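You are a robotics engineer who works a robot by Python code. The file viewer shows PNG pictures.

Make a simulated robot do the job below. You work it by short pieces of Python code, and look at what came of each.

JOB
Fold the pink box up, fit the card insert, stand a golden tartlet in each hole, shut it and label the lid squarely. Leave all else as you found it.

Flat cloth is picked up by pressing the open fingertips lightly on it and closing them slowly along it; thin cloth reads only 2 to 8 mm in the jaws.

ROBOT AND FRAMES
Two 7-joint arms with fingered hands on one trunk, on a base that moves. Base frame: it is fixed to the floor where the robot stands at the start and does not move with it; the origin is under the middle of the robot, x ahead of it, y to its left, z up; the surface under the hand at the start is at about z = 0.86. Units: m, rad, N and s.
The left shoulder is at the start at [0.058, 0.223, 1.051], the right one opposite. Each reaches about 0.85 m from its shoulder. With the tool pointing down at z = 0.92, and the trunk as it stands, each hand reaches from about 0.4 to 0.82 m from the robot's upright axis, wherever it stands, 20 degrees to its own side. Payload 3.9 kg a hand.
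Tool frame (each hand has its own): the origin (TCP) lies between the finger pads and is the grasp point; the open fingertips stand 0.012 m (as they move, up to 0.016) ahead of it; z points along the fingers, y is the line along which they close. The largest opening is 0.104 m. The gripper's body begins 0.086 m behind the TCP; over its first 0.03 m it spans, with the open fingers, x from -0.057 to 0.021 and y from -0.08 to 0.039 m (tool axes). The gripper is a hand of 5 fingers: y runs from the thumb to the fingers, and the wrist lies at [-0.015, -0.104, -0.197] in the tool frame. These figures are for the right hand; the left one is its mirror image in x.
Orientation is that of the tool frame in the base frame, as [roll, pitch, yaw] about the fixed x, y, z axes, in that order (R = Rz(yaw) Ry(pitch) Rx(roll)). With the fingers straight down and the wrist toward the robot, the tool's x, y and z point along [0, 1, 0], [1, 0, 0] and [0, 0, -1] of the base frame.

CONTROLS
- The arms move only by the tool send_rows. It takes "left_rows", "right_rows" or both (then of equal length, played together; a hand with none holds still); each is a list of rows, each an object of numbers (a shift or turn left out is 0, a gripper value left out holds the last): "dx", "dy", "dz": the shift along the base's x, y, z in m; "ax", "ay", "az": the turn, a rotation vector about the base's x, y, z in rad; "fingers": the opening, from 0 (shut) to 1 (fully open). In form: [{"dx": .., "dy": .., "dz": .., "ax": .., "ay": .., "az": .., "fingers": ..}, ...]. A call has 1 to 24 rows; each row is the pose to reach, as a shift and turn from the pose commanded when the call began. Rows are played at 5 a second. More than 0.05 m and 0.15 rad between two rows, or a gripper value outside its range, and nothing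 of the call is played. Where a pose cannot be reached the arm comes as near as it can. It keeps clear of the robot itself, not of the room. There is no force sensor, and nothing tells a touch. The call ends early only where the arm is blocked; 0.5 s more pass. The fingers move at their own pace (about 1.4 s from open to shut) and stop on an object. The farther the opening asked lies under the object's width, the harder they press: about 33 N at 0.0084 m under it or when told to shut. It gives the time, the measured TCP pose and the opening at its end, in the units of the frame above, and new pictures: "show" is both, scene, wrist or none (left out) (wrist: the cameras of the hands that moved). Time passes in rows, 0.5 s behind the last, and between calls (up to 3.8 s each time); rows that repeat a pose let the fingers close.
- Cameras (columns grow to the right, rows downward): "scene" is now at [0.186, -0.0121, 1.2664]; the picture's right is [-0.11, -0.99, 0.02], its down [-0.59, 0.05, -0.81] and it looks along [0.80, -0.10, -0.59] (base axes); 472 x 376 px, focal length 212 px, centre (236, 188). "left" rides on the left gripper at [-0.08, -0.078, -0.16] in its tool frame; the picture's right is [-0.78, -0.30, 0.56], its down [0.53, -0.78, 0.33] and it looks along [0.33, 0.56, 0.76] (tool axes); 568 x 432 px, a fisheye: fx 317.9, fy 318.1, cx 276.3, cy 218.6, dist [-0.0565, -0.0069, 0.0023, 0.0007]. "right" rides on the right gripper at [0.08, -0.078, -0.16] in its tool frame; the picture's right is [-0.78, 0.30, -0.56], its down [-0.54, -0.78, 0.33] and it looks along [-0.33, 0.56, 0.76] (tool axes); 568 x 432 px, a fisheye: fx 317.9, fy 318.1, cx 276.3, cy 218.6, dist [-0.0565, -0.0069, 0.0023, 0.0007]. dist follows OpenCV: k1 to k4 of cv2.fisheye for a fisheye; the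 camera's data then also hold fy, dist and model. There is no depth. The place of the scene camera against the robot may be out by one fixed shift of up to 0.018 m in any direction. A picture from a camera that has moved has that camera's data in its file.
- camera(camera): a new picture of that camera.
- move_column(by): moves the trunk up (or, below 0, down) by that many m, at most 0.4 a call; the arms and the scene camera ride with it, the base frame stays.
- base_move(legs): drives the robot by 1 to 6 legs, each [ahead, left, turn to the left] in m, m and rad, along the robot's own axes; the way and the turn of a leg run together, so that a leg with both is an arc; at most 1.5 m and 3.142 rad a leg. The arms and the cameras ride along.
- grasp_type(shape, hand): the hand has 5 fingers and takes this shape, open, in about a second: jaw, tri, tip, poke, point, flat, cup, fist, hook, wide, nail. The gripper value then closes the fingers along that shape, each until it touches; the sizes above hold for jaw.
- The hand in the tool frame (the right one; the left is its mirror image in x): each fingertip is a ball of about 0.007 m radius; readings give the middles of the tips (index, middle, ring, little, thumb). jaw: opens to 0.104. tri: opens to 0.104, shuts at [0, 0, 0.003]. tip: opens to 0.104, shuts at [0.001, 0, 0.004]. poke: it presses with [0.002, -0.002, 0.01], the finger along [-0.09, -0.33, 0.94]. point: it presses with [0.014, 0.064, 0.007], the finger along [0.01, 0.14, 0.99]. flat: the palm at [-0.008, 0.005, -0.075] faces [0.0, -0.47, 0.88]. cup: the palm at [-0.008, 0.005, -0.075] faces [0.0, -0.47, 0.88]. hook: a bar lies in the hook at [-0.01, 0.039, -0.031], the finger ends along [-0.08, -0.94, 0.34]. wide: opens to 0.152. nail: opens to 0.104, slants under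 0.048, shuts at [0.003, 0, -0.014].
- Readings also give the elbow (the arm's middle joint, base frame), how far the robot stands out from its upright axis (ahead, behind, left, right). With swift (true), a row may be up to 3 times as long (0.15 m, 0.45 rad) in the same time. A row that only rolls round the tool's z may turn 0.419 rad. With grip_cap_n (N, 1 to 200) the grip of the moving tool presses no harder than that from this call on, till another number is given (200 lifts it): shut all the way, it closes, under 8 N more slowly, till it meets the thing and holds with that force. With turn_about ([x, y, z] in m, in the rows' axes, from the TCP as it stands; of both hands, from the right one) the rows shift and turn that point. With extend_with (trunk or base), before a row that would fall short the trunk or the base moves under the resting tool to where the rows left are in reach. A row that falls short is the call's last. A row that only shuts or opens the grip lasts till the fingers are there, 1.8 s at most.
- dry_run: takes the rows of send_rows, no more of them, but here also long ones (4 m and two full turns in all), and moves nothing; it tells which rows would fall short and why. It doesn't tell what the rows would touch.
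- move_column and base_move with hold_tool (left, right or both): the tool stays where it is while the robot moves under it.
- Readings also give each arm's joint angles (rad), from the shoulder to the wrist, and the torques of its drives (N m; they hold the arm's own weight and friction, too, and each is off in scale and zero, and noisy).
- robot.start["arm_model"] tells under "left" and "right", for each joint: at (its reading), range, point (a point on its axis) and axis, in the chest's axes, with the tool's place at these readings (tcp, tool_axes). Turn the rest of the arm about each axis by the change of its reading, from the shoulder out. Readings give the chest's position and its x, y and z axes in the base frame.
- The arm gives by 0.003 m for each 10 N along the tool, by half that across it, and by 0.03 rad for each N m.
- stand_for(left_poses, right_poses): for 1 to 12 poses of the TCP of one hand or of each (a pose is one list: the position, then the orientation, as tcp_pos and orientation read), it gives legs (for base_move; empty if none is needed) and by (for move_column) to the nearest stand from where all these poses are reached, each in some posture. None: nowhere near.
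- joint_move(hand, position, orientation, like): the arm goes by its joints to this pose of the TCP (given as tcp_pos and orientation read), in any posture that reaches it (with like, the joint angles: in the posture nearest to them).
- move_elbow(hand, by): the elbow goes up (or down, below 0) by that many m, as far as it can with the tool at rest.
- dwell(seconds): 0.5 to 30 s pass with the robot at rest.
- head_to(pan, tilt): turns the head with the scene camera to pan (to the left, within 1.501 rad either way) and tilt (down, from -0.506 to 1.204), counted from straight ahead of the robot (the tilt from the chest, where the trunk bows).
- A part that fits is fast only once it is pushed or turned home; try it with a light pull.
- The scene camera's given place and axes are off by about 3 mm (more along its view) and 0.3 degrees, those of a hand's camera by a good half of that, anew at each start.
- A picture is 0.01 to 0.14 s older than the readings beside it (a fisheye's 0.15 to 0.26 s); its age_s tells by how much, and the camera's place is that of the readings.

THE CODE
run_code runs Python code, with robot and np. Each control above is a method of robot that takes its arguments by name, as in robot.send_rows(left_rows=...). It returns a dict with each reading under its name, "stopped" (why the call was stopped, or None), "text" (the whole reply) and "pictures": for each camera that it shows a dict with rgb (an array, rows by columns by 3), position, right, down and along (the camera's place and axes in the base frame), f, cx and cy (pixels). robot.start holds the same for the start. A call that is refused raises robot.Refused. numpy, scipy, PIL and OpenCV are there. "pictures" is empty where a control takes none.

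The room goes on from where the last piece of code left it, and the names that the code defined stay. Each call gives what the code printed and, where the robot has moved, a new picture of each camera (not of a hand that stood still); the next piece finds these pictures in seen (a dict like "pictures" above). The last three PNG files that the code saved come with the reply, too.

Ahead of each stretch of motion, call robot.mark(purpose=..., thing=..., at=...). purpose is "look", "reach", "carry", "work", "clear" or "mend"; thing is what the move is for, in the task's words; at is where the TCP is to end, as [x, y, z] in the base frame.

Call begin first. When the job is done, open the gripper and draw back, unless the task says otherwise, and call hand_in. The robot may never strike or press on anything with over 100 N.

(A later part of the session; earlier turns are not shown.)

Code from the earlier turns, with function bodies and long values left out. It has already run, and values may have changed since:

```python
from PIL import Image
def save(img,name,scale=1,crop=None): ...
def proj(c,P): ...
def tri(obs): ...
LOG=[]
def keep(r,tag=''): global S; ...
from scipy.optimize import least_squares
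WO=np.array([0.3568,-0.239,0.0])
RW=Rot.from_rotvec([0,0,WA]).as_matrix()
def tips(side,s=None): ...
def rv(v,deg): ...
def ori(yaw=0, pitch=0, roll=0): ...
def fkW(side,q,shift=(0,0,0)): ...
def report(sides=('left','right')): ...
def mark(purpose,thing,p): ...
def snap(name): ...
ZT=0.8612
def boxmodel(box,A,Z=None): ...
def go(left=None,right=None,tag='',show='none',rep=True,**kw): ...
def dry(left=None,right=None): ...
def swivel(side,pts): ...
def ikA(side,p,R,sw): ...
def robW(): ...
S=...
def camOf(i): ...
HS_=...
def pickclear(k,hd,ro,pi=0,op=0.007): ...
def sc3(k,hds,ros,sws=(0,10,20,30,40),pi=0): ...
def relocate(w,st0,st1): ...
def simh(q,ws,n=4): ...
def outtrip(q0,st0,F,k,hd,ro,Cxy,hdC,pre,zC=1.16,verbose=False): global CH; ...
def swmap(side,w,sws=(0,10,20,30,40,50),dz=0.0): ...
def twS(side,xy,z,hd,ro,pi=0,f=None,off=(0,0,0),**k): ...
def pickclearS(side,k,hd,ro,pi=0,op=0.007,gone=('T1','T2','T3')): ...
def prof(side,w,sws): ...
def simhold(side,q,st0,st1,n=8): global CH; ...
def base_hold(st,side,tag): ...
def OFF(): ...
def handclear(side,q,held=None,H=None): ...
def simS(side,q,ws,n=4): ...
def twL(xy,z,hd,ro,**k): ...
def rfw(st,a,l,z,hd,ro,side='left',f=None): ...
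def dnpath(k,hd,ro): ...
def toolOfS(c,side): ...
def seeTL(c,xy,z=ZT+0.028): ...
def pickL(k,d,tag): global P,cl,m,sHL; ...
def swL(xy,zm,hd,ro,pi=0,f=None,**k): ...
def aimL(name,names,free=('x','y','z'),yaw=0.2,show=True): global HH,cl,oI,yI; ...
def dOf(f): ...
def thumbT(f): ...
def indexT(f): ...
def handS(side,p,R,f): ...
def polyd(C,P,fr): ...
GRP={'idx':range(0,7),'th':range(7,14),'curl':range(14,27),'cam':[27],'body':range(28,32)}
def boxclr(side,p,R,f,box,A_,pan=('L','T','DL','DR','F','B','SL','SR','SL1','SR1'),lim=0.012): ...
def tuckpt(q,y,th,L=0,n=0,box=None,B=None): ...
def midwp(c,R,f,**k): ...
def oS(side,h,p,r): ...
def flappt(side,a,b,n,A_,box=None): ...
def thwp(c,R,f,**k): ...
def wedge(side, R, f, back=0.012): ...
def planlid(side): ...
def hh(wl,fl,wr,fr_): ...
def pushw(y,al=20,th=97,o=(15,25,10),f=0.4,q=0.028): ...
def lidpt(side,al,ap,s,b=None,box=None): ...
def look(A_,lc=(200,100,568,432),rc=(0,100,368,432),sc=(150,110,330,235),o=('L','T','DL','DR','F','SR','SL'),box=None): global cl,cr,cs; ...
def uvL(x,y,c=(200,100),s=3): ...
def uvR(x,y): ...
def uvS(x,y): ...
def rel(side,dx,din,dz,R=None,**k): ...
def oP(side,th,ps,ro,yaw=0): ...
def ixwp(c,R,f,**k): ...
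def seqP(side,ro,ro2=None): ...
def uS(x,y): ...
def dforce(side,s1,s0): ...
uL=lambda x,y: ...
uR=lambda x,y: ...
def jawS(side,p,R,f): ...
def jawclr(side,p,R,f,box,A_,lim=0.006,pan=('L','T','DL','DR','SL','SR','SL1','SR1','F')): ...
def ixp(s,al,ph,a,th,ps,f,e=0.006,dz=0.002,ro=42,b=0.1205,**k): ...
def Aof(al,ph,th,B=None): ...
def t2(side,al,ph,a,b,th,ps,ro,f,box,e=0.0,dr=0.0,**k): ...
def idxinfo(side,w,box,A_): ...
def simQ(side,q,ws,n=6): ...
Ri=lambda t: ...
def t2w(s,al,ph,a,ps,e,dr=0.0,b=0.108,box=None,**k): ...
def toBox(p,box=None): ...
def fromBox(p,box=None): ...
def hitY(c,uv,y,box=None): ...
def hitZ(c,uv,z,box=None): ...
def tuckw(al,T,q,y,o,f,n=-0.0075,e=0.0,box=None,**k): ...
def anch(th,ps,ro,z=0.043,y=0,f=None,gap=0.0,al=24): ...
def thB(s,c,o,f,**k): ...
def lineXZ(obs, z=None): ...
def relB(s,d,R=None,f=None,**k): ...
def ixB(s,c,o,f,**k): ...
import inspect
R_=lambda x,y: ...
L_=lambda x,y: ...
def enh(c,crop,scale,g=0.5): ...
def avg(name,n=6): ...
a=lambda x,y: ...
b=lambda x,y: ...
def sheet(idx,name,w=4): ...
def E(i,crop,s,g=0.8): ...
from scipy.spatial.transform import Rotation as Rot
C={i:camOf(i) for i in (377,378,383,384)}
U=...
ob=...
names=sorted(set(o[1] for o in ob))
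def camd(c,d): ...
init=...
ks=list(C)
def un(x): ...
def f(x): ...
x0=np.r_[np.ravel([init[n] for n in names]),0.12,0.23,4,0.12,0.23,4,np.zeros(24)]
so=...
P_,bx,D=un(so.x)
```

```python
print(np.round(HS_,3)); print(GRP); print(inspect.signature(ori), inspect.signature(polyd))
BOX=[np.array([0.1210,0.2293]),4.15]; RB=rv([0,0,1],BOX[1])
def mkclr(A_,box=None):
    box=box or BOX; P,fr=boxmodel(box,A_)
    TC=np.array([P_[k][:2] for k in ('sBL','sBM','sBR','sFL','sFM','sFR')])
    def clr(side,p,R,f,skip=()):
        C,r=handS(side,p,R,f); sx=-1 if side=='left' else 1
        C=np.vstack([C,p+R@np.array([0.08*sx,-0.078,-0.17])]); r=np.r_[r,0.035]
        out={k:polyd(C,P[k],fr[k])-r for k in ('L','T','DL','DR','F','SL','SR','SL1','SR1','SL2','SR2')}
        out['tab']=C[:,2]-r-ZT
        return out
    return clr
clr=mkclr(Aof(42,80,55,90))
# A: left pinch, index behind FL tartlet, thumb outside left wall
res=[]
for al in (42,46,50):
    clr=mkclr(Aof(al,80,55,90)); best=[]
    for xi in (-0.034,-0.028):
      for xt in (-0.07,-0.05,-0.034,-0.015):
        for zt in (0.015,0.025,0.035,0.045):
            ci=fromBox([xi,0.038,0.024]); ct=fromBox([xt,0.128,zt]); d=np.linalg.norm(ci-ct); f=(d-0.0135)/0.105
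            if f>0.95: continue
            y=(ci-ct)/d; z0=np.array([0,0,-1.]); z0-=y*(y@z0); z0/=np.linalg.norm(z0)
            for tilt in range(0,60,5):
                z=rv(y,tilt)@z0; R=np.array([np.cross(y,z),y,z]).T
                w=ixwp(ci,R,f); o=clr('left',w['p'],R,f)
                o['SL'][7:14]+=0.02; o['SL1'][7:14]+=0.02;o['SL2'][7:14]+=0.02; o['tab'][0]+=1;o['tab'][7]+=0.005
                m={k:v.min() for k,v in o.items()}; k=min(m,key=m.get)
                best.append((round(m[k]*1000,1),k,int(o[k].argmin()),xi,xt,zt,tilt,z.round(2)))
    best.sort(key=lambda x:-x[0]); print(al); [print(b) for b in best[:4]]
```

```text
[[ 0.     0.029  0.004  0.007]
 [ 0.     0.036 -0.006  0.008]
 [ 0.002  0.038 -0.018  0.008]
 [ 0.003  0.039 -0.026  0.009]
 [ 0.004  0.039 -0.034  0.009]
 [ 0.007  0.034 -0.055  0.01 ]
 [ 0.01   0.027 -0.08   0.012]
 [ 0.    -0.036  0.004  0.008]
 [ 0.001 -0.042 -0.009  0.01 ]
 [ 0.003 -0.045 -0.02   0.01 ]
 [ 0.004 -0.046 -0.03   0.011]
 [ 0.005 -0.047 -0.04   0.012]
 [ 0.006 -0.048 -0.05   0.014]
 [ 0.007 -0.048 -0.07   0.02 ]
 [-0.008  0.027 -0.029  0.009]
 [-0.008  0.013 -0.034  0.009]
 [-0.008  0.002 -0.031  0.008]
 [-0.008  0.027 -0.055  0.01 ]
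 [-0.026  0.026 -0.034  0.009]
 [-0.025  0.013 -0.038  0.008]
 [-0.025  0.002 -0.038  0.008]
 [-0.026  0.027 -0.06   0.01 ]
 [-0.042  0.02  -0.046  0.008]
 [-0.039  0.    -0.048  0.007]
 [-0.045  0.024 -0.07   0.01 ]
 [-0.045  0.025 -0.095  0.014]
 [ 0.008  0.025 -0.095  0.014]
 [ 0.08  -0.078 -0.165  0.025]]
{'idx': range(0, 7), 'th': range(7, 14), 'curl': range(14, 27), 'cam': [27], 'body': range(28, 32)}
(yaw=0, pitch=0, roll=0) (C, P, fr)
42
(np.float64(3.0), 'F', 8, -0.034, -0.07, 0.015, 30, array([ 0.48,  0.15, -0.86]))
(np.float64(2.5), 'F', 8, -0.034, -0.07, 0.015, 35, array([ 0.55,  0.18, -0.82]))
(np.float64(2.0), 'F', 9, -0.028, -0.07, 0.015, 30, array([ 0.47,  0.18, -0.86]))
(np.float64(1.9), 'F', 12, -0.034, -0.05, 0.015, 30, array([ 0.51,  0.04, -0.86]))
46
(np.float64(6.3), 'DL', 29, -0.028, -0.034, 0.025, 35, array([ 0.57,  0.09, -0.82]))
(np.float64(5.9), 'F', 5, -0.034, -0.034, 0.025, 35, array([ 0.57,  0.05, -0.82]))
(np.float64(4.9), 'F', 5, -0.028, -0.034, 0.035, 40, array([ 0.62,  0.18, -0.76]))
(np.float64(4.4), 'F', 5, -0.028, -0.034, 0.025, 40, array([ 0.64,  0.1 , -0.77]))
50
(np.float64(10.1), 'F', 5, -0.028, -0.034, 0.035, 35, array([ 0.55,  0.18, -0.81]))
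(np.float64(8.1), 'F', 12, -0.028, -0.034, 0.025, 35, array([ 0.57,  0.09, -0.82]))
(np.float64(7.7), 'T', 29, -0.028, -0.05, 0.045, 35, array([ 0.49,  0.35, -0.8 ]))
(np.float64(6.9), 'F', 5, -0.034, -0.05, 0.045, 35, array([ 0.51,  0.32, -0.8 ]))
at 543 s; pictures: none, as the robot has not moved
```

```python
rng=np.random.default_rng(0)
TC=np.array([P_[k][:2] for k in ('sBL','sBM','sBR','sFL','sFM','sFR')])
def tartclr(C,r):
    Cb=toBox(C); d=np.linalg.norm(Cb[:,None,:2]-TC[None],axis=2)-0.0275; dz=Cb[:,2:3]-0.0235
    return np.hypot(np.maximum(d,0),np.maximum(dz,0)).min(1)-r
def search(side,fing,c,al,n=2500):
    clr=mkclr(Aof(al,80,55,90)); T_=thumbT if fing=='th' else indexT; i0=7 if fing=='th' else 0
    def ev(x):
        R=rv([0,0,1],BOX[1])@ori(*x[:3]); f=np.clip(x[3],0.0,1); p=fromBox(c)-R@T_(f)
        o=clr(side,p,R,f); C,r=handS(side,p,R,f); t=tartclr(C,r); t[i0]=1; t[i0+1]+=0.008; t[i0+2]+=0.003; o['tart']=t; o['tab'][i0]=1
        m={k:v.min() for k,v in o.items()}; k=min(m,key=m.get); return m[k],k,int(o[k].argmin()),R,p
    X=np.c_[rng.uniform(-100,100,n),rng.uniform(-70,70,n),rng.uniform(-60,60,n),rng.uniform(0.3,1,n)]
    v=np.array([ev(x)[0] for x in X[:600]]); X=X[:600][np.argsort(-v)[:3]]; out=[]
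    for x in X:
        b=ev(x)[0]
        for i in range(200):
            y=x+rng.normal(size=4)*[6,5,5,0.08]*(1 if i<120 else .4); y[3]=np.clip(y[3],0,1); e=ev(y)[0]
            if e>b: x,b=y,e
        e=ev(x); print(side,fing,c,al,'clr',round(b*1000,1),e[1],e[2],x.round(2),'z',(RB.T@e[3][:,2]).round(2),'y',(RB.T@e[3][:,1]).round(2))
for side in('right','left'):
    for fing in('th','ix'):
        for c in ([0.004,-0.028,0.025],[-0.034,-0.036,0.025]):
            search(side,fing,c,42)
```

```text
right th [0.004, -0.028, 0.025] 42 clr 4.4 tart 0 [-63.02  15.21  39.78   0.35] z [ 0.67  0.05 -0.74] y [ 0.29 -0.94  0.2 ]
right th [0.004, -0.028, 0.025] 42 clr 4.0 tart 9 [-23.71  43.37  26.39   0.42] z [ 0.76  0.02 -0.65] y [ 0.54 -0.57  0.62]
right th [0.004, -0.028, 0.025] 42 clr 2.9 L 26 [-12.85  36.52 -10.8    0.  ] z [ 0.55 -0.28 -0.79] y [ 0.81 -0.07  0.58]
right th [-0.034, -0.036, 0.025] 42 clr 5.5 T 28 [-42.89  20.93  25.1    0.43] z [ 0.53  0.05 -0.85] y [ 0.58 -0.75  0.32]
right th [-0.034, -0.036, 0.025] 42 clr 5.8 T 28 [-46.91  22.81  24.02   0.44] z [ 0.54 -0.03 -0.84] y [ 0.51 -0.78  0.35]
right th [-0.034, -0.036, 0.025] 42 clr 5.9 T 28 [-46.41  22.45  25.47   0.48] z [ 0.55 -0.   -0.83] y [ 0.52 -0.78  0.34]
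right ix [0.004, -0.028, 0.025] 42 clr 8.4 DR 25 [-11.88   4.67  31.69   0.92] z [ 0.19  0.5  -0.85] y [ 0.97 -0.25  0.07]
right ix [0.004, -0.028, 0.025] 42 clr 0.6 L 5 [ 38.16 -43.26  50.64   1.  ] z [-0.89  0.02 -0.46] y [ 0.25  0.87 -0.43]
right ix [0.004, -0.028, 0.025] 42 clr 1.1 L 6 [ 74.89 -42.16  63.19   1.  ] z [-0.81 -0.48 -0.33] y [-0.39  0.87 -0.3 ]
right ix [-0.034, -0.036, 0.025] 42 clr 6.1 F 15 [ 55.88 -24.87 -45.26   1.  ] z [ 0.3  -0.71 -0.64] y [ 0.76  0.58 -0.3 ]
right ix [-0.034, -0.036, 0.025] 42 clr 8.7 F 16 [ -0.26   2.97 -46.46   0.48] z [ 0.05 -0.72 -0.69] y [1.   0.03 0.04]
right ix [-0.034, -0.036, 0.025] 42 clr 5.9 F 16 [ -5.3   11.32 -24.02   0.46] z [ 0.16 -0.42 -0.9 ] y [ 0.98 -0.01  0.18]
left th [0.004, -0.028, 0.025] 42 clr 9.1 tart 10 [ 63.97  38.26 -27.37   0.42] z [ 0.6  0.4 -0.7] y [0.09 0.83 0.55]
left th [0.004, -0.028, 0.025] 42 clr 10.1 F 29 [ 55.66  38.82 -29.28   0.57] z [ 0.67  0.3  -0.68] y [0.19 0.82 0.55]
left th [0.004, -0.028, 0.025] 42 clr 6.9 F 29 [ 44.76  20.57 -41.84   0.62] z [ 0.69 -0.2  -0.7 ] y [0.5  0.83 0.26]
left th [-0.034, -0.036, 0.025] 42 clr 9.0 tart 1 [ 51.11   3.92 -37.38   0.68] z [ 0.51 -0.33 -0.79] y [0.59 0.8  0.05]
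left th [-0.034, -0.036, 0.025] 42 clr 6.9 tart 8 [101.63  31.66 -34.99   1.  ] z [ 0.37  0.61 -0.7 ] y [-0.47  0.77  0.43]
left th [-0.034, -0.036, 0.025] 42 clr 7.1 tart 8 [ 93.17  31.45 -34.7    1.  ] z [ 0.46  0.55 -0.7 ] y [-0.34  0.84  0.43]
left ix [0.004, -0.028, 0.025] 42 clr 9.8 F 7 [ 10.4    4.53 -30.66   0.87] z [ 0.17 -0.49 -0.86] y [0.97 0.22 0.07]
left ix [0.004, -0.028, 0.025] 42 clr 10.1 tart 18 [ 11.64   4.07 -30.78   0.9 ] z [ 0.17 -0.49 -0.86] y [0.97 0.24 0.06]
left ix [0.004, -0.028, 0.025] 42 clr 12.2 tart 3 [-17.62   1.06  49.96   1.  ] z [ 0.25  0.72 -0.64] y [ 0.95 -0.32  0.01]
left ix [-0.034, -0.036, 0.025] 42 clr 7.2 F 16 [-20.75  -6.78  49.06   0.5 ] z [ 0.16  0.74 -0.65] y [ 0.96 -0.27 -0.08]
left ix [-0.034, -0.036, 0.025] 42 clr 6.2 F 16 [-6.16  6.03 39.34  0.47] z [ 0.17  0.62 -0.77] y [ 0.98 -0.17  0.08]
left ix [-0.034, -0.036, 0.025] 42 clr 9.1 F 16 [-10.24   7.71 -31.01   0.49] z [ 0.04 -0.53 -0.85] y [ 0.99 -0.11  0.11]
at 543 s; pictures: none, as the robot has not moved
```

```python
qL=np.array(S['left_joint angles']); qR=np.array(S['right_joint angles'])
def lidpt(s,al,y,n=0): a=np.radians(al); return np.array([0.0782-s*np.cos(a)+n*np.sin(a),y,0.0545+s*np.sin(a)+n*np.cos(a)])
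for oL in [(-25,-2,30),(-15,0,30),(-20,0,35)]:
    ws=[ixB('left',[-0.045,-0.035,0.085],(-25,-2,30),0.45),ixB('left',[-0.055,0.128,0.082],oL,0.45),ixB('left',lidpt(0.135,4.6,0.116),oL,0.45)]+[ixB('left',lidpt(0.135,a,0.116),oL,0.45) for a in (15,30,42)]
    q,i=simQ('left',qL,ws); print('L',oL,q.round(2),i)
    print([boxclr('left',w['p'],w['R'],0.45,BOX,Aof(a,84,t,90)) for w,a,t in zip(ws,(5,5,4.6,15,30,42),(85,85,85,75,55,55))])
for oR in [(-25,-2,30),(-12,0,32),(-12,-10,32)]:
    ws=[ixB('right',[-0.055,-0.128,0.082],oR,0.45),ixB('right',lidpt(0.135,4.6,-0.116),oR,0.45)]+[ixB('right',lidpt(0.135,a,-0.116),oR,0.45) for a in (15,30,42)]
    q,i=simQ('right',qR,ws); print('R',oR,q.round(2),i)
    print([boxclr('right',w['p'],w['R'],0.45,BOX,Aof(a,84,t,90)) for w,a,t in zip(ws,(5,4.6,15,30,42),(85,85,75,55,55))])
    w=ixB('right',[0.004,-0.028,0.025],(12,5,32),0.92); print(simQ('right',q,[w]))
```

```text
L (-25, -2, 30) [ 0.72  0.78 -0.81  1.92  1.14 -1.    0.62] {'m': 0.55, 'q6': 0.83, 'card': 0.172, 'dq': 0.08, 'sw': [-43, -25, -26, -27, -28, -29]}
[{}, {}, {'idx-L': 0.0, 'idx-DL': 0.2, 'idx-SL': 3.8, 'idx-SL1': 2.3}, {'idx-L': 0.0, 'idx-DL': 0.2}, {'idx-L': 0.0, 'idx-DL': 0.2}, {'idx-L': 0.0, 'idx-DL': 0.1}]
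L (-15, 0, 30) [ 0.66  0.75 -0.76  2.    0.94 -1.08  0.88] {'m': 0.48, 'q6': 0.91, 'card': 0.188, 'dq': 0.07, 'sw': [-43, -29, -30, -30, -31, -32]}
[{}, {}, {'idx-L': 0.1, 'idx-DL': 0.2, 'idx-SL': 3.8, 'idx-SL1': 2.3}, {'idx-L': 0.1, 'idx-DL': 0.2}, {'idx-L': 0.1, 'idx-DL': 0.2}, {'idx-L': 0.0, 'idx-DL': 0.2}]
L (-20, 0, 35) [ 0.67  0.78 -0.77  1.93  1.14 -0.97  0.71] {'m': 0.55, 'q6': 0.8, 'card': 0.168, 'dq': 0.08, 'sw': [-43, -26, -27, -28, -29, -30]}
[{}, {}, {'idx-L': 0.1, 'idx-DL': 0.2, 'idx-SL': 3.8, 'idx-SL1': 2.3}, {'idx-L': 0.1, 'idx-DL': 0.2}, {'idx-L': 0.1, 'idx-DL': 0.2}, {'idx-L': 0.1, 'idx-DL': 0.2}]
R (-25, -2, 30) [ 1.47  1.04 -1.78  1.75  1.93 -0.54  0.1 ] {'m': 0.57, 'q6': 0.37, 'card': 0.579, 'dq': 0.14, 'sw': [13, 14, 13, 11, 9]}
[{}, {'idx-L': 0.0, 'idx-DR': 0.2, 'idx-SR': 3.8, 'idx-SR1': 2.3}, {'idx-L': 0.0, 'idx-DR': 0.2}, {'idx-L': 0.0, 'idx-DR': 0.2}, {'idx-L': 0.0, 'idx-DR': 0.1}]
(array([ 1.0692,  0.7161, -1.6442,  1.8663,  0.4142, -0.8295,  1.9269]), {'m': 0.58, 'q6': 0.35, 'card': 0.434, 'dq': 0.52, 'sw': [-3]})
R (-12, 0, 32) [ 1.73  1.02 -2.14  1.88  1.61 -0.31  0.69] {'m': 0.36, 'q6': 0.17, 'card': 0.577, 'dq': 0.49, 'sw': [24, 21, 21, 21, 20]}
[{}, {'idx-L': 0.1, 'idx-DR': 0.2, 'idx-SR': 3.8, 'idx-SR1': 2.3}, {'idx-L': 0.1, 'idx-DR': 0.2}, {'idx-L': 0.1, 'idx-DR': 0.2}, {'idx-L': 0.1, 'idx-DR': 0.2}]
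(array([ 1.1584,  0.7072, -1.7584,  1.8663,  0.3997, -0.8005,  2.0194]), {'m': 0.41, 'q6': 0.3, 'card': 0.434, 'dq': 0.5, 'sw': [2]})
R (-12, -10, 32) [ 1.96  0.92 -2.54  1.95  2.6   0.13 -0.31] {'m': 0.02, 'q6': 0.08, 'card': 0.58, 'dq': 0.44, 'sw': [30, 30, 31, 34, 35]}
[{}, {'idx-L': 0.1, 'idx-DR': 0.2, 'idx-SR': 3.8, 'idx-SR1': 2.3}, {'idx-L': 0.1, 'idx-DR': 0.2}, {'idx-L': 0.1, 'idx-DR': 0.2}, {'idx-L': 0.1, 'idx-DR': 0.2}]
(array([ 1.8157,  0.2646, -2.5656,  1.9134,  2.8623,  0.6662,  0.092 ]), {'m': -1.42, 'q6': 0.26, 'card': 0.405, 'dq': 0.13, 'sw': [49]})
at 543 s; pictures: none, as the robot has not moved
```

```python
p,R,pts,_=fkW('right',qR); print(swivel('right',pts),pts[3].round(3))
for sw in (0,-15,-30):
    sol=[s for s in ikA('right',p,R,sw) if s[1][5]<0]
    m,q0=sol[0]; print(sw,round(m,2),q0.round(2),fkW('right',q0)[2][3].round(3))
    for oR in [(-25,-2,30),(-12,0,32)]:
        ws=[ixB('right',[-0.055,-0.128,0.082],oR,0.45),ixB('right',lidpt(0.135,4.6,-0.116),oR,0.45)]+[ixB('right',lidpt(0.135,a,-0.116),oR,0.45) for a in (15,30,42)]
        q,i=simQ('right',q0,ws); print('  R',oR,q.round(2),i)
        w=ixB('right',[0.004,-0.028,0.025],(12,5,32),0.92); print('    ',simQ('right',q,[w]))
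print(robW() if callable(robW) else robW)
```

```text
-5.664002617985644 [-0.152 -0.186  1.17 ]
0 0.38 [ 1.17  0.82 -1.46  1.22  2.48 -0.59 -0.88] [-0.148 -0.188  1.185]
  R (-25, -2, 30) [ 1.67  1.   -2.05  1.75  2.11 -0.44 -0.01] {'m': 0.43, 'q6': 0.27, 'card': 0.579, 'dq': 0.14, 'sw': [20, 21, 21, 19, 18]}
     (array([ 1.8157,  0.2646, -2.5656,  1.9134,  2.8623,  0.6662,  0.092 ]), {'m': -1.42, 'q6': 0.08, 'card': 0.405, 'dq': 0.65, 'sw': [49]})
  R (-12, 0, 32) [ 1.79  1.   -2.22  1.88  1.65 -0.27  0.68] {'m': -0.24, 'q6': 0.0, 'card': 0.57, 'dq': 0.59, 'sw': [38, 38, 38, 37, 23]}
     (array([ 1.1705,  0.7054, -1.774 ,  1.8663,  0.3973, -0.7965,  2.0325]), {'m': 0.35, 'q6': 0.27, 'card': 0.434, 'dq': 0.55, 'sw': [3]})
-15 0.73 [ 0.97  0.77 -1.1   1.22  2.13 -0.71 -0.7 ] [-0.16  -0.18   1.145]
  R (-25, -2, 30) [ 1.18  1.04 -1.4   1.75  1.75 -0.69  0.17] {'m': 0.72, 'q6': 0.51, 'card': 0.579, 'dq': 0.13, 'sw': [3, 3, 2, 0, -2]}
     (array([ 0.8679,  0.7077, -1.3869,  1.8663,  0.4328, -0.8972,  1.7298]), {'m': 0.62, 'q6': 0.56, 'card': 0.434, 'dq': 0.35, 'sw': [-14]})
  R (-12, 0, 32) [ 1.24  1.08 -1.51  1.88  1.46 -0.58  0.67] {'m': 0.6, 'q6': 0.4, 'card': 0.577, 'dq': 0.27, 'sw': [6, 6, 5, 3, 1]}
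     (array([ 0.9124,  0.713 , -1.4439,  1.8663,  0.4303, -0.8819,  1.7728]), {'m': 0.59, 'q6': 0.57, 'card': 0.434, 'dq': 0.27, 'sw': [-11]})
-30 1.01 [ 0.82  0.69 -0.77  1.22  1.85 -0.85 -0.61] [-0.168 -0.161  1.108]
  R (-25, -2, 30) [ 0.85  0.96 -0.93  1.75  1.57 -0.9   0.2 ] {'m': 0.72, 'q6': 0.72, 'card': 0.579, 'dq': 0.13, 'sw': [-12, -12, -13, -15, -17]}
     (array([ 0.5914,  0.624 , -1.0233,  1.8664,  0.4286, -1.0026,  1.4499]), {'m': 0.62, 'q6': 0.79, 'card': 0.434, 'dq': 0.25, 'sw': [-31]})
  R (-12, 0, 32) [ 0.81  1.01 -0.95  1.88  1.34 -0.82  0.61] {'m': 0.6, 'q6': 0.63, 'card': 0.577, 'dq': 0.2, 'sw': [-9, -10, -11, -13, -15]}
     (array([ 0.5948,  0.6257, -1.0279,  1.8664,  0.4289, -1.0012,  1.4536]), {'m': 0.59, 'q6': 0.81, 'card': 0.434, 'dq': 0.18, 'sw': [-31]})
Traceback (most recent call last):
  File "code355", line 9, in <module>
    print(robW() if callable(robW) else robW)
          ~~~~^^
  File "code161", line 3, in robW
    def robW(): return toW([*S['robot x, y, heading'][:2],0])[:2],float(np.degrees(S['robot x, y, heading'][2]-WA))
                                                                                   ~~~~~~~~~~~~~~~~~~~~~~~~~~~^~~
TypeError: unsupported operand type(s) for -: 'float' and 'dict'
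at 543 s; pictures: none, as the robot has not moved
```

```python
import types
def gnames(fn):
    out=set()
    def rec(co):
        import dis
        for ins in dis.get_instructions(co):
            if ins.opname=='LOAD_GLOBAL': out.add(ins.argval)
        for k in co.co_consts:
            if isinstance(k,types.CodeType): rec(k)
    rec(fn.__code__); return out
for nm in ['toW','toB','robW','base_to','base_hold','rfw','camW','keep','meas','tips','report','mkrows','chestW','fkW','jmove','sync','proj','ray','hit','tri','planeview','overlay','boxmodel','obst','simbase','swivel','interp','dOf','polyd','chest_at']:
    fn=globals()[nm]; g=[(k,type(globals()[k]).__name__) for k in sorted(gnames(fn)) if k in globals() and not callable(globals()[k]) and k not in('np','cv2','robot')]
    print(nm,g)
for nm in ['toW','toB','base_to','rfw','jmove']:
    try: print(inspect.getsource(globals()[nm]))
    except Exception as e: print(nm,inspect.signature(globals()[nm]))
print(RW,WO)
```

```text
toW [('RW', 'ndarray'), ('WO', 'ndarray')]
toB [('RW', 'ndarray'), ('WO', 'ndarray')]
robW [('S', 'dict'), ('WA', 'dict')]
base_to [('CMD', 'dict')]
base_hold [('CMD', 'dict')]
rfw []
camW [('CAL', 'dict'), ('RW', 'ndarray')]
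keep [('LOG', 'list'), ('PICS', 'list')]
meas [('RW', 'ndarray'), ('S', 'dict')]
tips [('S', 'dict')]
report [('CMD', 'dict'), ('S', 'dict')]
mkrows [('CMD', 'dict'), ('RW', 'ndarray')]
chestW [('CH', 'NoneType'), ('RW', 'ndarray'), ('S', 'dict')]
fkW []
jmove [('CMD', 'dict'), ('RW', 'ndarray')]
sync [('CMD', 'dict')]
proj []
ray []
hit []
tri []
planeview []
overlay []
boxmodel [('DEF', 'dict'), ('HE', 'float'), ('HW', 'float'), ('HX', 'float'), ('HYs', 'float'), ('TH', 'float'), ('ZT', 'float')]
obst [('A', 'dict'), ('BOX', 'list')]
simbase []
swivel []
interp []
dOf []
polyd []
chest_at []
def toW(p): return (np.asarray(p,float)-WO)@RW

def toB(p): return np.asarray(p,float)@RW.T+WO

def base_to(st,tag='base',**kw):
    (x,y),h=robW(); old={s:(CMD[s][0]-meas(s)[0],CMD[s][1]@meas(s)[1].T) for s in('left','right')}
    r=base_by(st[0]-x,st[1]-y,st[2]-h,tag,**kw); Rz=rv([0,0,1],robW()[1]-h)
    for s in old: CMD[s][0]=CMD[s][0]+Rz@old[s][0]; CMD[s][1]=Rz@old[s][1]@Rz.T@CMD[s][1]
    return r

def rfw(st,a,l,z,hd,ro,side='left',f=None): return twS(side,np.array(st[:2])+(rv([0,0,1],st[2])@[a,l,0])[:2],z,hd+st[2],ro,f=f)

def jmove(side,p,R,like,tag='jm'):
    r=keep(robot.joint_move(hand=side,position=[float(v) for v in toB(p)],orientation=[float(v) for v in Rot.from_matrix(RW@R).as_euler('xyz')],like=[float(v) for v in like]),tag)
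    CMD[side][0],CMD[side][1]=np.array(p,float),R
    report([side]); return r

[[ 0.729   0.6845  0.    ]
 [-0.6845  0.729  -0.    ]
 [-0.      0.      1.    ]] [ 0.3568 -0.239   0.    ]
at 543 s; pictures: none, as the robot has not moved
```

```python
WA=float(np.arctan2(RW[1,0],RW[0,0])); print(robW())
oLl=(-20,0,32); oRl=(-15,0,32)
wl=[ixB('left',[-0.044,-0.036,0.086],(-25,-2,30),0.45,n=2),ixB('left',[-0.054,0.095,0.090],oLl,0.45),ixB('left',[-0.056,0.130,0.078],oLl,0.45)]
wr=[ixB('right',[-0.03,-0.135,0.10],oRl,0.45,n=4),ixB('right',[-0.056,-0.130,0.078],oRl,0.45,n=2)]
mark('mend','pink box lid',wl[-1]['p'])
r=keep(robot.move_elbow(hand='right',by=-0.06),'elbowR'); report(['right'])
print(simQ('right',np.array(S['right_joint angles']),wr), dry(left=wl,right=wr))
go(left=wl,right=wr,tag='toLidSides')
cs=snap('scene'); cl=snap('left'); cr=snap('right')
save(cs,'s.png',6,(150,110,330,235)); save(cl,'l.png',3,(200,100,568,432)); save(cr,'r.png',3,(0,100,368,432))
```

```text
(array([-0.3837,  0.2582]), 1.0303062783714148)
right tcp [0.1987 0.09   0.9798] meas-cmd mm [-0.  -0.5 -1.7] rot deg [-0.2 -0.1  0.1] w 0.0337 q [0.853, 0.716, -0.852, 1.225, 1.916, -0.812, -0.625] elbow [-0.17 -0.16  1.11]
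   tips [[0.2161, 0.1049, 0.9849], [0.2, 0.0561, 1.0149], [0.2092, 0.0411, 1.0138], [0.2167, 0.0292, 1.0142], [0.1795, 0.0779, 0.968]]
left every row is in reach
right every row is in reach
(array([ 0.7637,  1.0901, -1.1157,  1.8548,  1.4367, -0.6084,  0.4266]), {'m': 0.66, 'q6': 0.61, 'card': 0.591, 'dq': 0.17, 'sw': [-8, -5]}) True
toLidSides rows 6 t 546.6
left tcp [0.0263 0.3652 0.9456] meas-cmd mm [-1.2  0.1  3. ] rot deg [-0.  -0.   0.2] w 0.0464 q [0.501, 0.848, -0.798, 2.002, 0.997, -0.864, 0.731] elbow [-0.26  0.72  1.08]
   tips [[0.0539, 0.3546, 0.9428], [0.0313, 0.3968, 0.9808], [0.0332, 0.4157, 0.978], [0.0354, 0.4291, 0.9798], [-0.0047, 0.3728, 0.9427]]
right tcp [0.0459 0.0843 0.9444] meas-cmd mm [-1.1  0.5  1.8] rot deg [ 0.3 -0.2 -0.1] w 0.0456 q [0.728, 1.096, -1.075, 1.878, 1.417, -0.614, 0.44] elbow [-0.25 -0.25  1.16]
   tips [[0.0742, 0.0967, 0.9413], [0.0518, 0.0514, 0.98], [0.0556, 0.0345, 0.9772], [0.0593, 0.0209, 0.9761], [0.0157, 0.0758, 0.9419]]
at 547 s; pictures: scene, right, left, s.png, l.png, r.png
```

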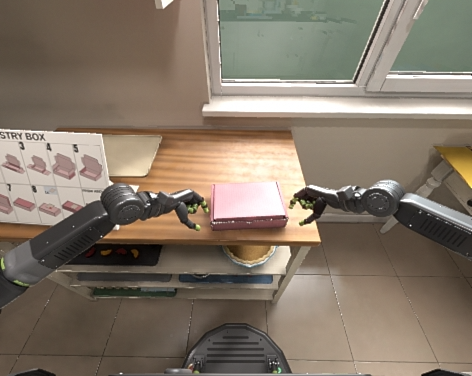

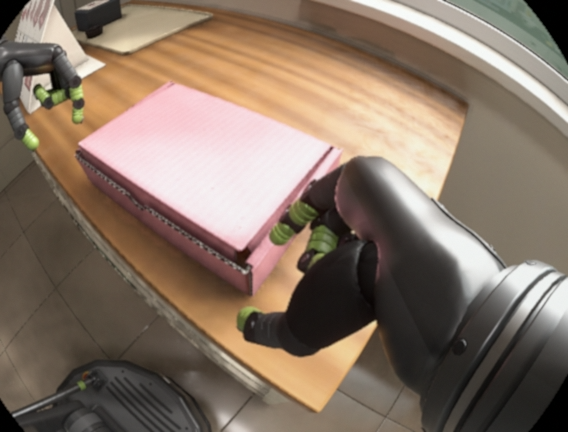

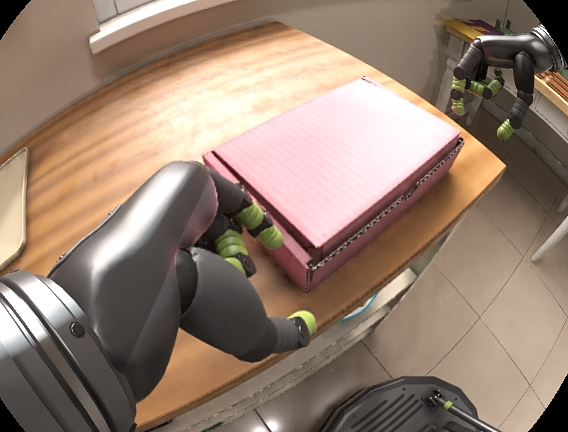

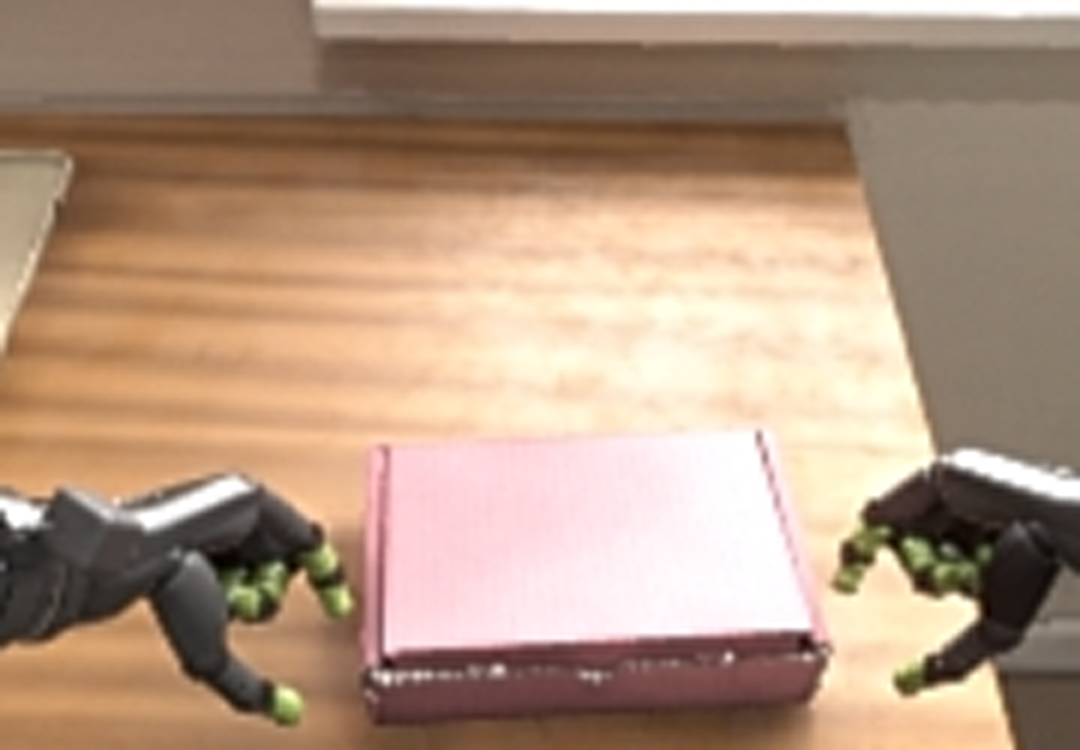

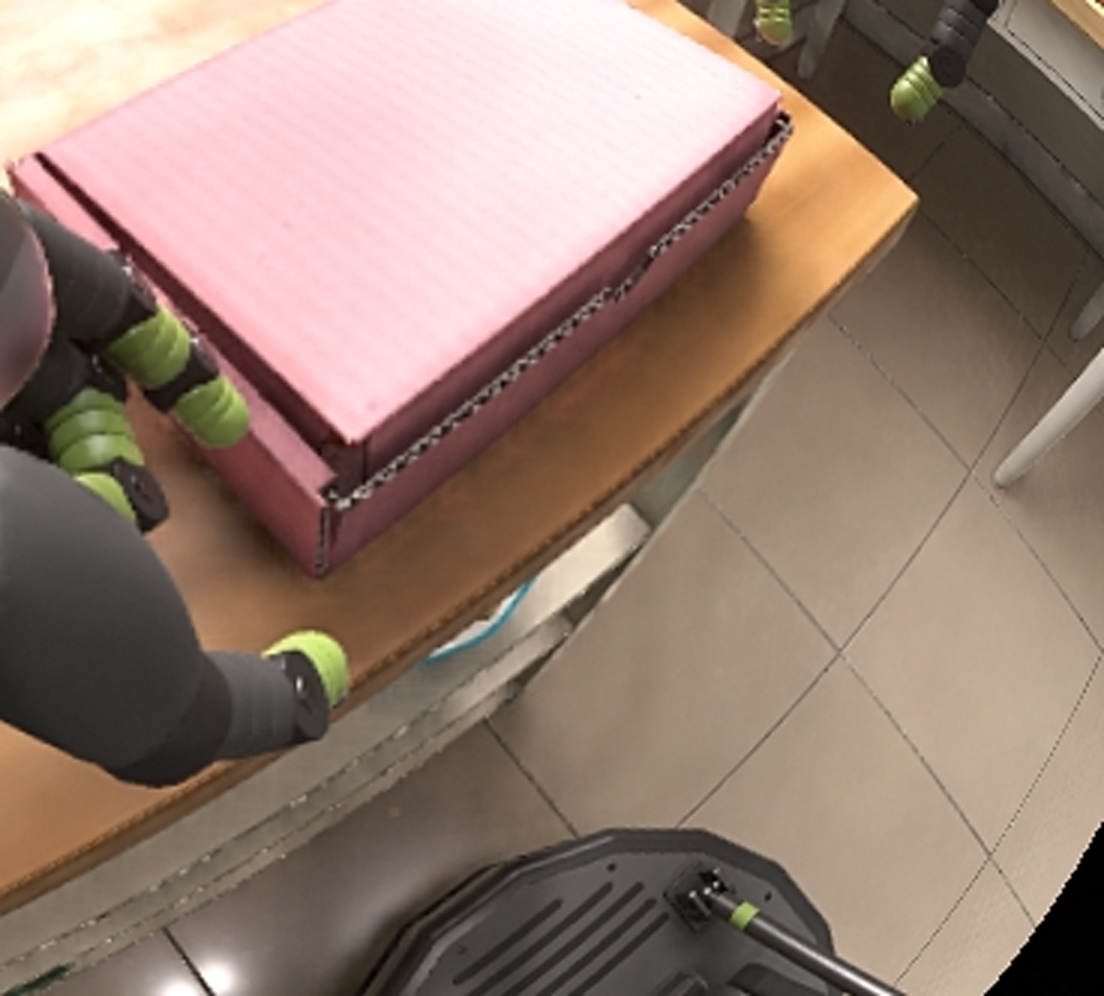

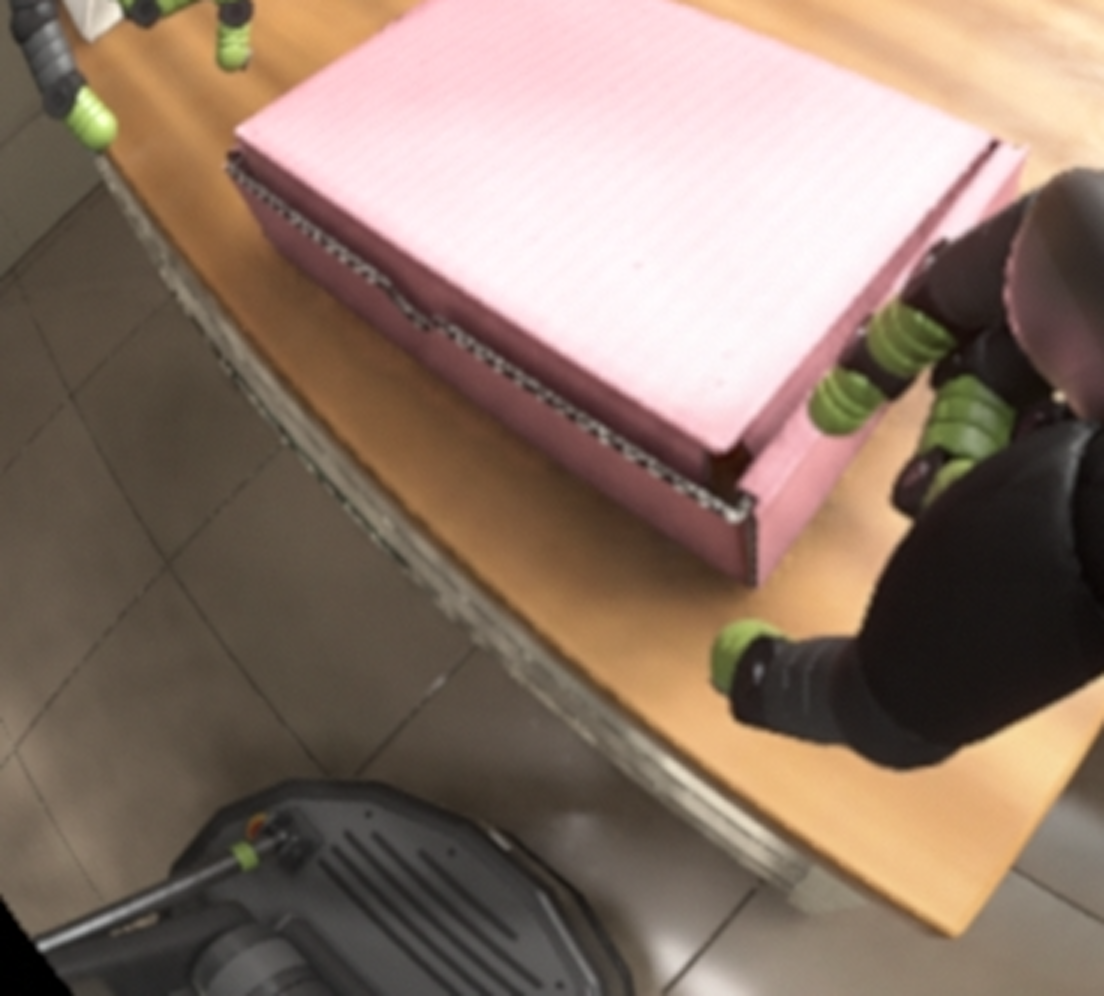

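```python
uL=lambda x,y:uvL(x,y,(200,100),3); uR=lambda x,y:uvL(x,y,(0,100),3)
def T2(a_,b_,nm=''):
    t=tri([(cl,uL(*a_)),(cr,uR(*b_))]); print(nm,(toBox(t[0])*1000).round(1),np.round(t[1],1)); return toBox(t[0])
T2((352,441),(236,131),'lidFL');T2((781,95),(722,450),'lidFR');T2((773,25),(838,408),'Rix');T2((220,420),(233,52),'Lix');T2((338,500),(230,167),'wFL');T2((789,125),(738,514),'wFR');T2((745,215),(755,585),'bFR')
T2((912,100),(738,655),'Rth');T2((318,662),(97,128),'Lth')
for s in('left','right'): print(s,(toBox(tips(s))[[0,4]]*1000).round(1))
```

```text
lidFL [-74.6 106.2  66.4] [0.7 0.5]
lidFR [ -74.  -110.9   65.7] [0.5 0.9]
Rix [ -56.1 -130.5   78.8] [0.9 1.5]
Lix [-56.7 130.9  80.7] [0.4 0.3]
wFL [-79.8 113.5  50.5] [2.1 1.4]
wFR [ -79.6 -119.    50.7] [0.6 1. ]
bFR [ -76.5 -120.7   -3.4] [0.1 0.1]
Rth [-116.6 -144.9   81.4] [0.3 0.6]
Lth [-114.7  150.3   84.4] [0.7 0.4]
left [[ -57.9  129.8   81.6]
 [-115.   152.2   81.5]]
right [[ -56.3 -128.9   80.1]
 [-116.2 -145.5   80.7]]
at 547 s; pictures: none, as the robot has not moved
```

```python
BOX=[BOX[0]+(RB@[0.002,-0.002,0])[:2],4.15]
wl=[ixB('left',[-0.056,0.122,0.0625],oLl,0.45,n=2),ixB('left',[-0.056,0.1105,0.0625],oLl,0.45,n=2)]
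wr=[ixB('right',[-0.057,-0.122,0.063],oRl,0.45,n=2),ixB('right',[-0.057,-0.1095,0.063],oRl,0.45,n=2)]
mark('mend','pink box lid',wl[-1]['p'])
go(left=wl,right=wr,tag='holdLid')
for s in('left','right'): print(s,(toBox(tips(s))[[0,4]]*1000).round(1),dforce(s,LOG[-1][1],LOG[-2][1]))
cl=snap('left'); cr=snap('right')
save(cl,'l.png',3,(200,60,568,392)); save(cr,'r.png',3,(0,60,368,392))
```

```text
holdLid rows 4 t 547.8
left tcp [0.0298 0.348  0.9282] meas-cmd mm [-1.4  4.2  1.1] rot deg [ 0.4 -0.2  0.7] w 0.0453 q [0.489, 0.777, -0.822, 1.963, 0.908, -0.866, 0.757] elbow [-0.25  0.7   1.07]
   tips [[0.0552, 0.3405, 0.9251], [0.0344, 0.3794, 0.9637], [0.036, 0.3982, 0.961], [0.0382, 0.4116, 0.9629], [-0.0013, 0.3553, 0.9253]]
right tcp [0.0472 0.097  0.929 ] meas-cmd mm [ 0.5 -5.3  1.4] rot deg [ 0.  -0.4 -0.5] w 0.0456 q [0.71, 1.051, -1.087, 1.864, 1.323, -0.6, 0.504] elbow [-0.24 -0.24  1.14]
   tips [[0.0739, 0.1067, 0.9255], [0.0526, 0.0643, 0.9648], [0.0564, 0.0473, 0.9621], [0.06, 0.0337, 0.9612], [0.0169, 0.0887, 0.9265]]
left [[ -59.6  117.7   63.9]
 [-114.9  136.5   64.1]] [-0.7 -9.4 -1.1]
right [[ -57.8 -116.9   64.3]
 [-116.  -130.7   65.3]] [-1.   9.8 -2.3]
at 548 s; pictures: scene, right, left, l.png, r.png
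```

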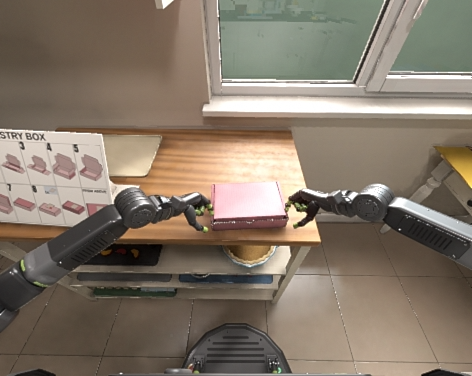

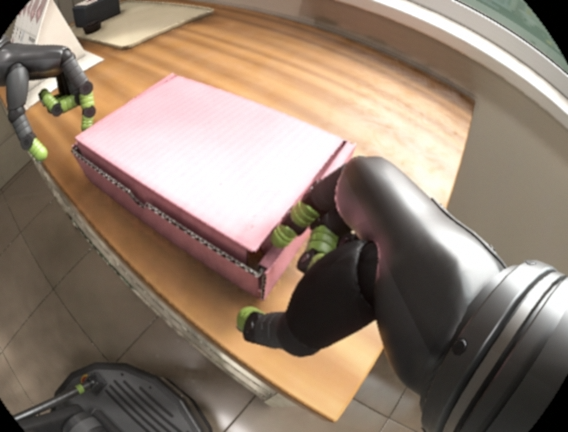

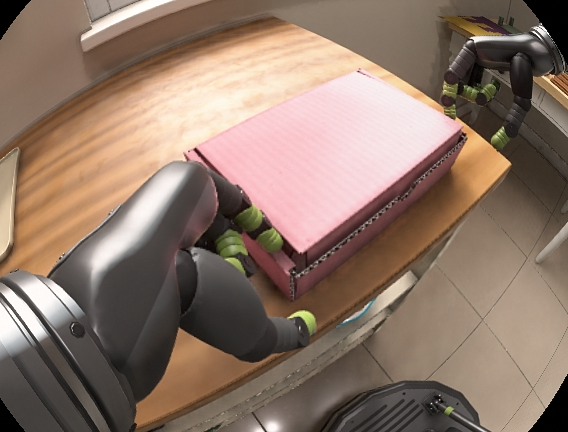

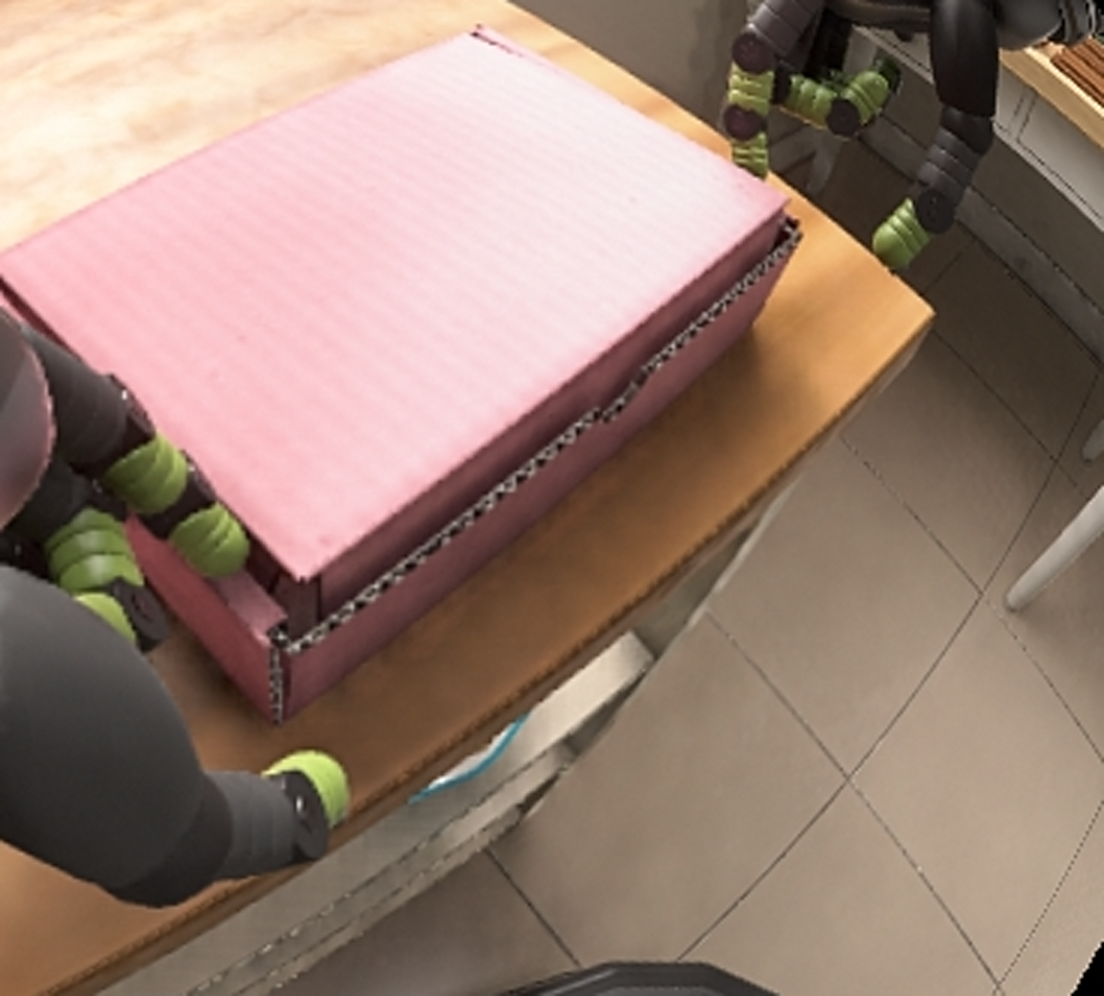

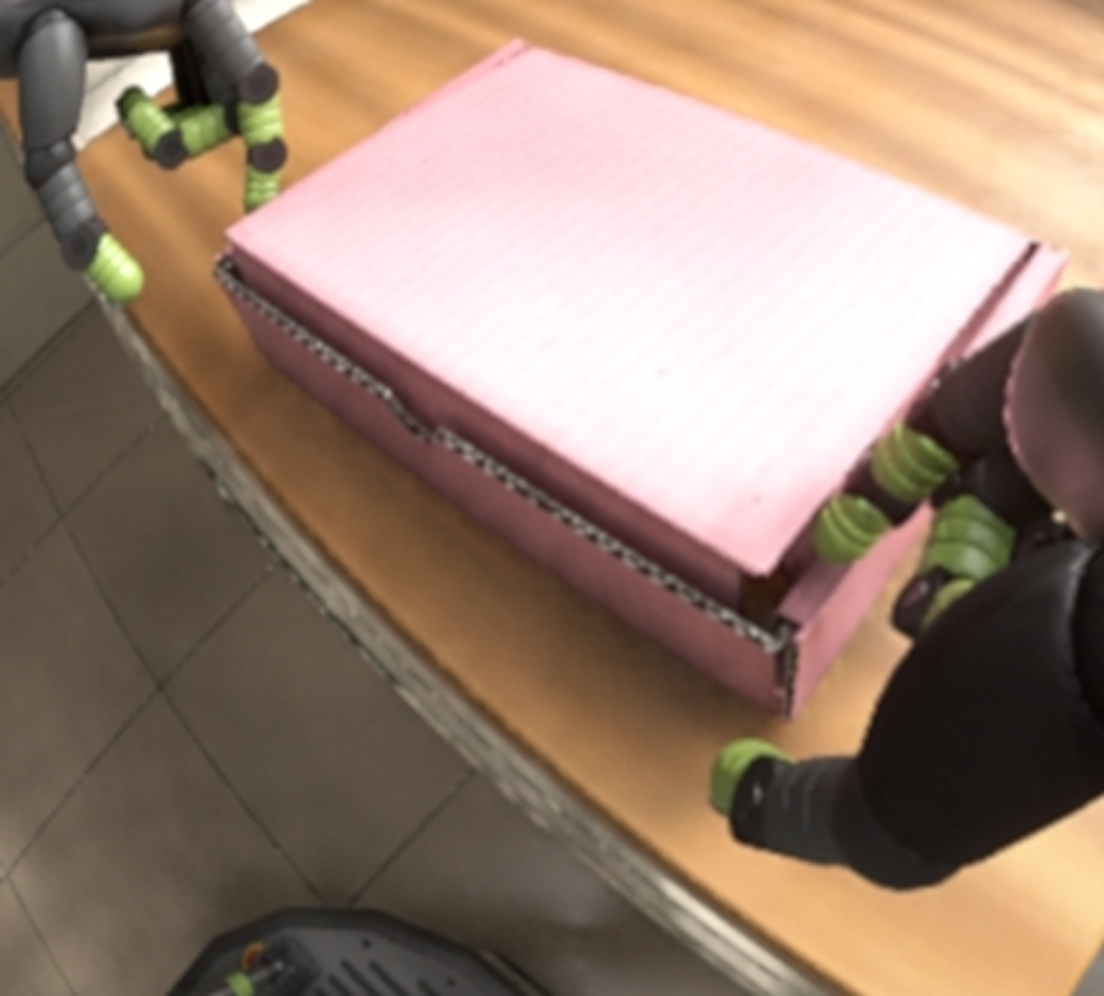

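```python
als=[8,13,19,25,31,37,41,43]
wl=[ixB('left',lidpt(0.1345,a_,0.1110,n=-0.001),oLl,0.45) for a_ in als]
wr=[ixB('right',lidpt(0.1355,a_,-0.1100,n=-0.001),oRl,0.45) for a_ in als]
mark('mend','pink box lid',wl[-1]['p'])
go(left=wl,right=wr,tag='liftLid')
for s in('left','right'): print(s,(toBox(tips(s))[[0,4]]*1000).round(1))
cs=snap('scene');cl=snap('left'); cr=snap('right')
save(cs,'s.png',6,(150,110,330,235));save(cl,'l.png',3,(200,100,568,432)); save(cr,'r.png',3,(0,100,368,432))
```

```text
liftLid rows 8 t 549.9
left tcp [0.0638 0.3497 1.0092] meas-cmd mm [-2.4  2.9 -0.9] rot deg [0.4 0.2 0.9] w 0.0472 q [0.689, 0.752, -0.77, 1.96, 1.049, -1.051, 0.778] elbow [-0.21  0.7   1.09]
   tips [[0.0932, 0.3396, 1.0054], [0.0685, 0.3811, 1.0446], [0.0701, 0.4, 1.042], [0.0722, 0.4134, 1.0439], [0.0327, 0.3569, 1.0065]]
right tcp [0.0833 0.0986 1.0098] meas-cmd mm [ 1.2 -5.8 -1. ] rot deg [-0.1 -0.  -0.9] w 0.0471 q [0.878, 1.025, -1.012, 1.85, 1.422, -0.803, 0.534] elbow [-0.22 -0.24  1.17]
   tips [[0.1117, 0.1097, 1.0065], [0.0888, 0.066, 1.0456], [0.0924, 0.0489, 1.043], [0.0959, 0.0353, 1.042], [0.0529, 0.0905, 1.0075]]
left [[-21.7 114.  144.2]
 [-80.9 135.7 145.3]]
right [[ -19.9 -116.7  145.3]
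 [ -80.  -131.5  146.3]]
at 550 s; pictures: scene, right, left, s.png, l.png, r.png
```

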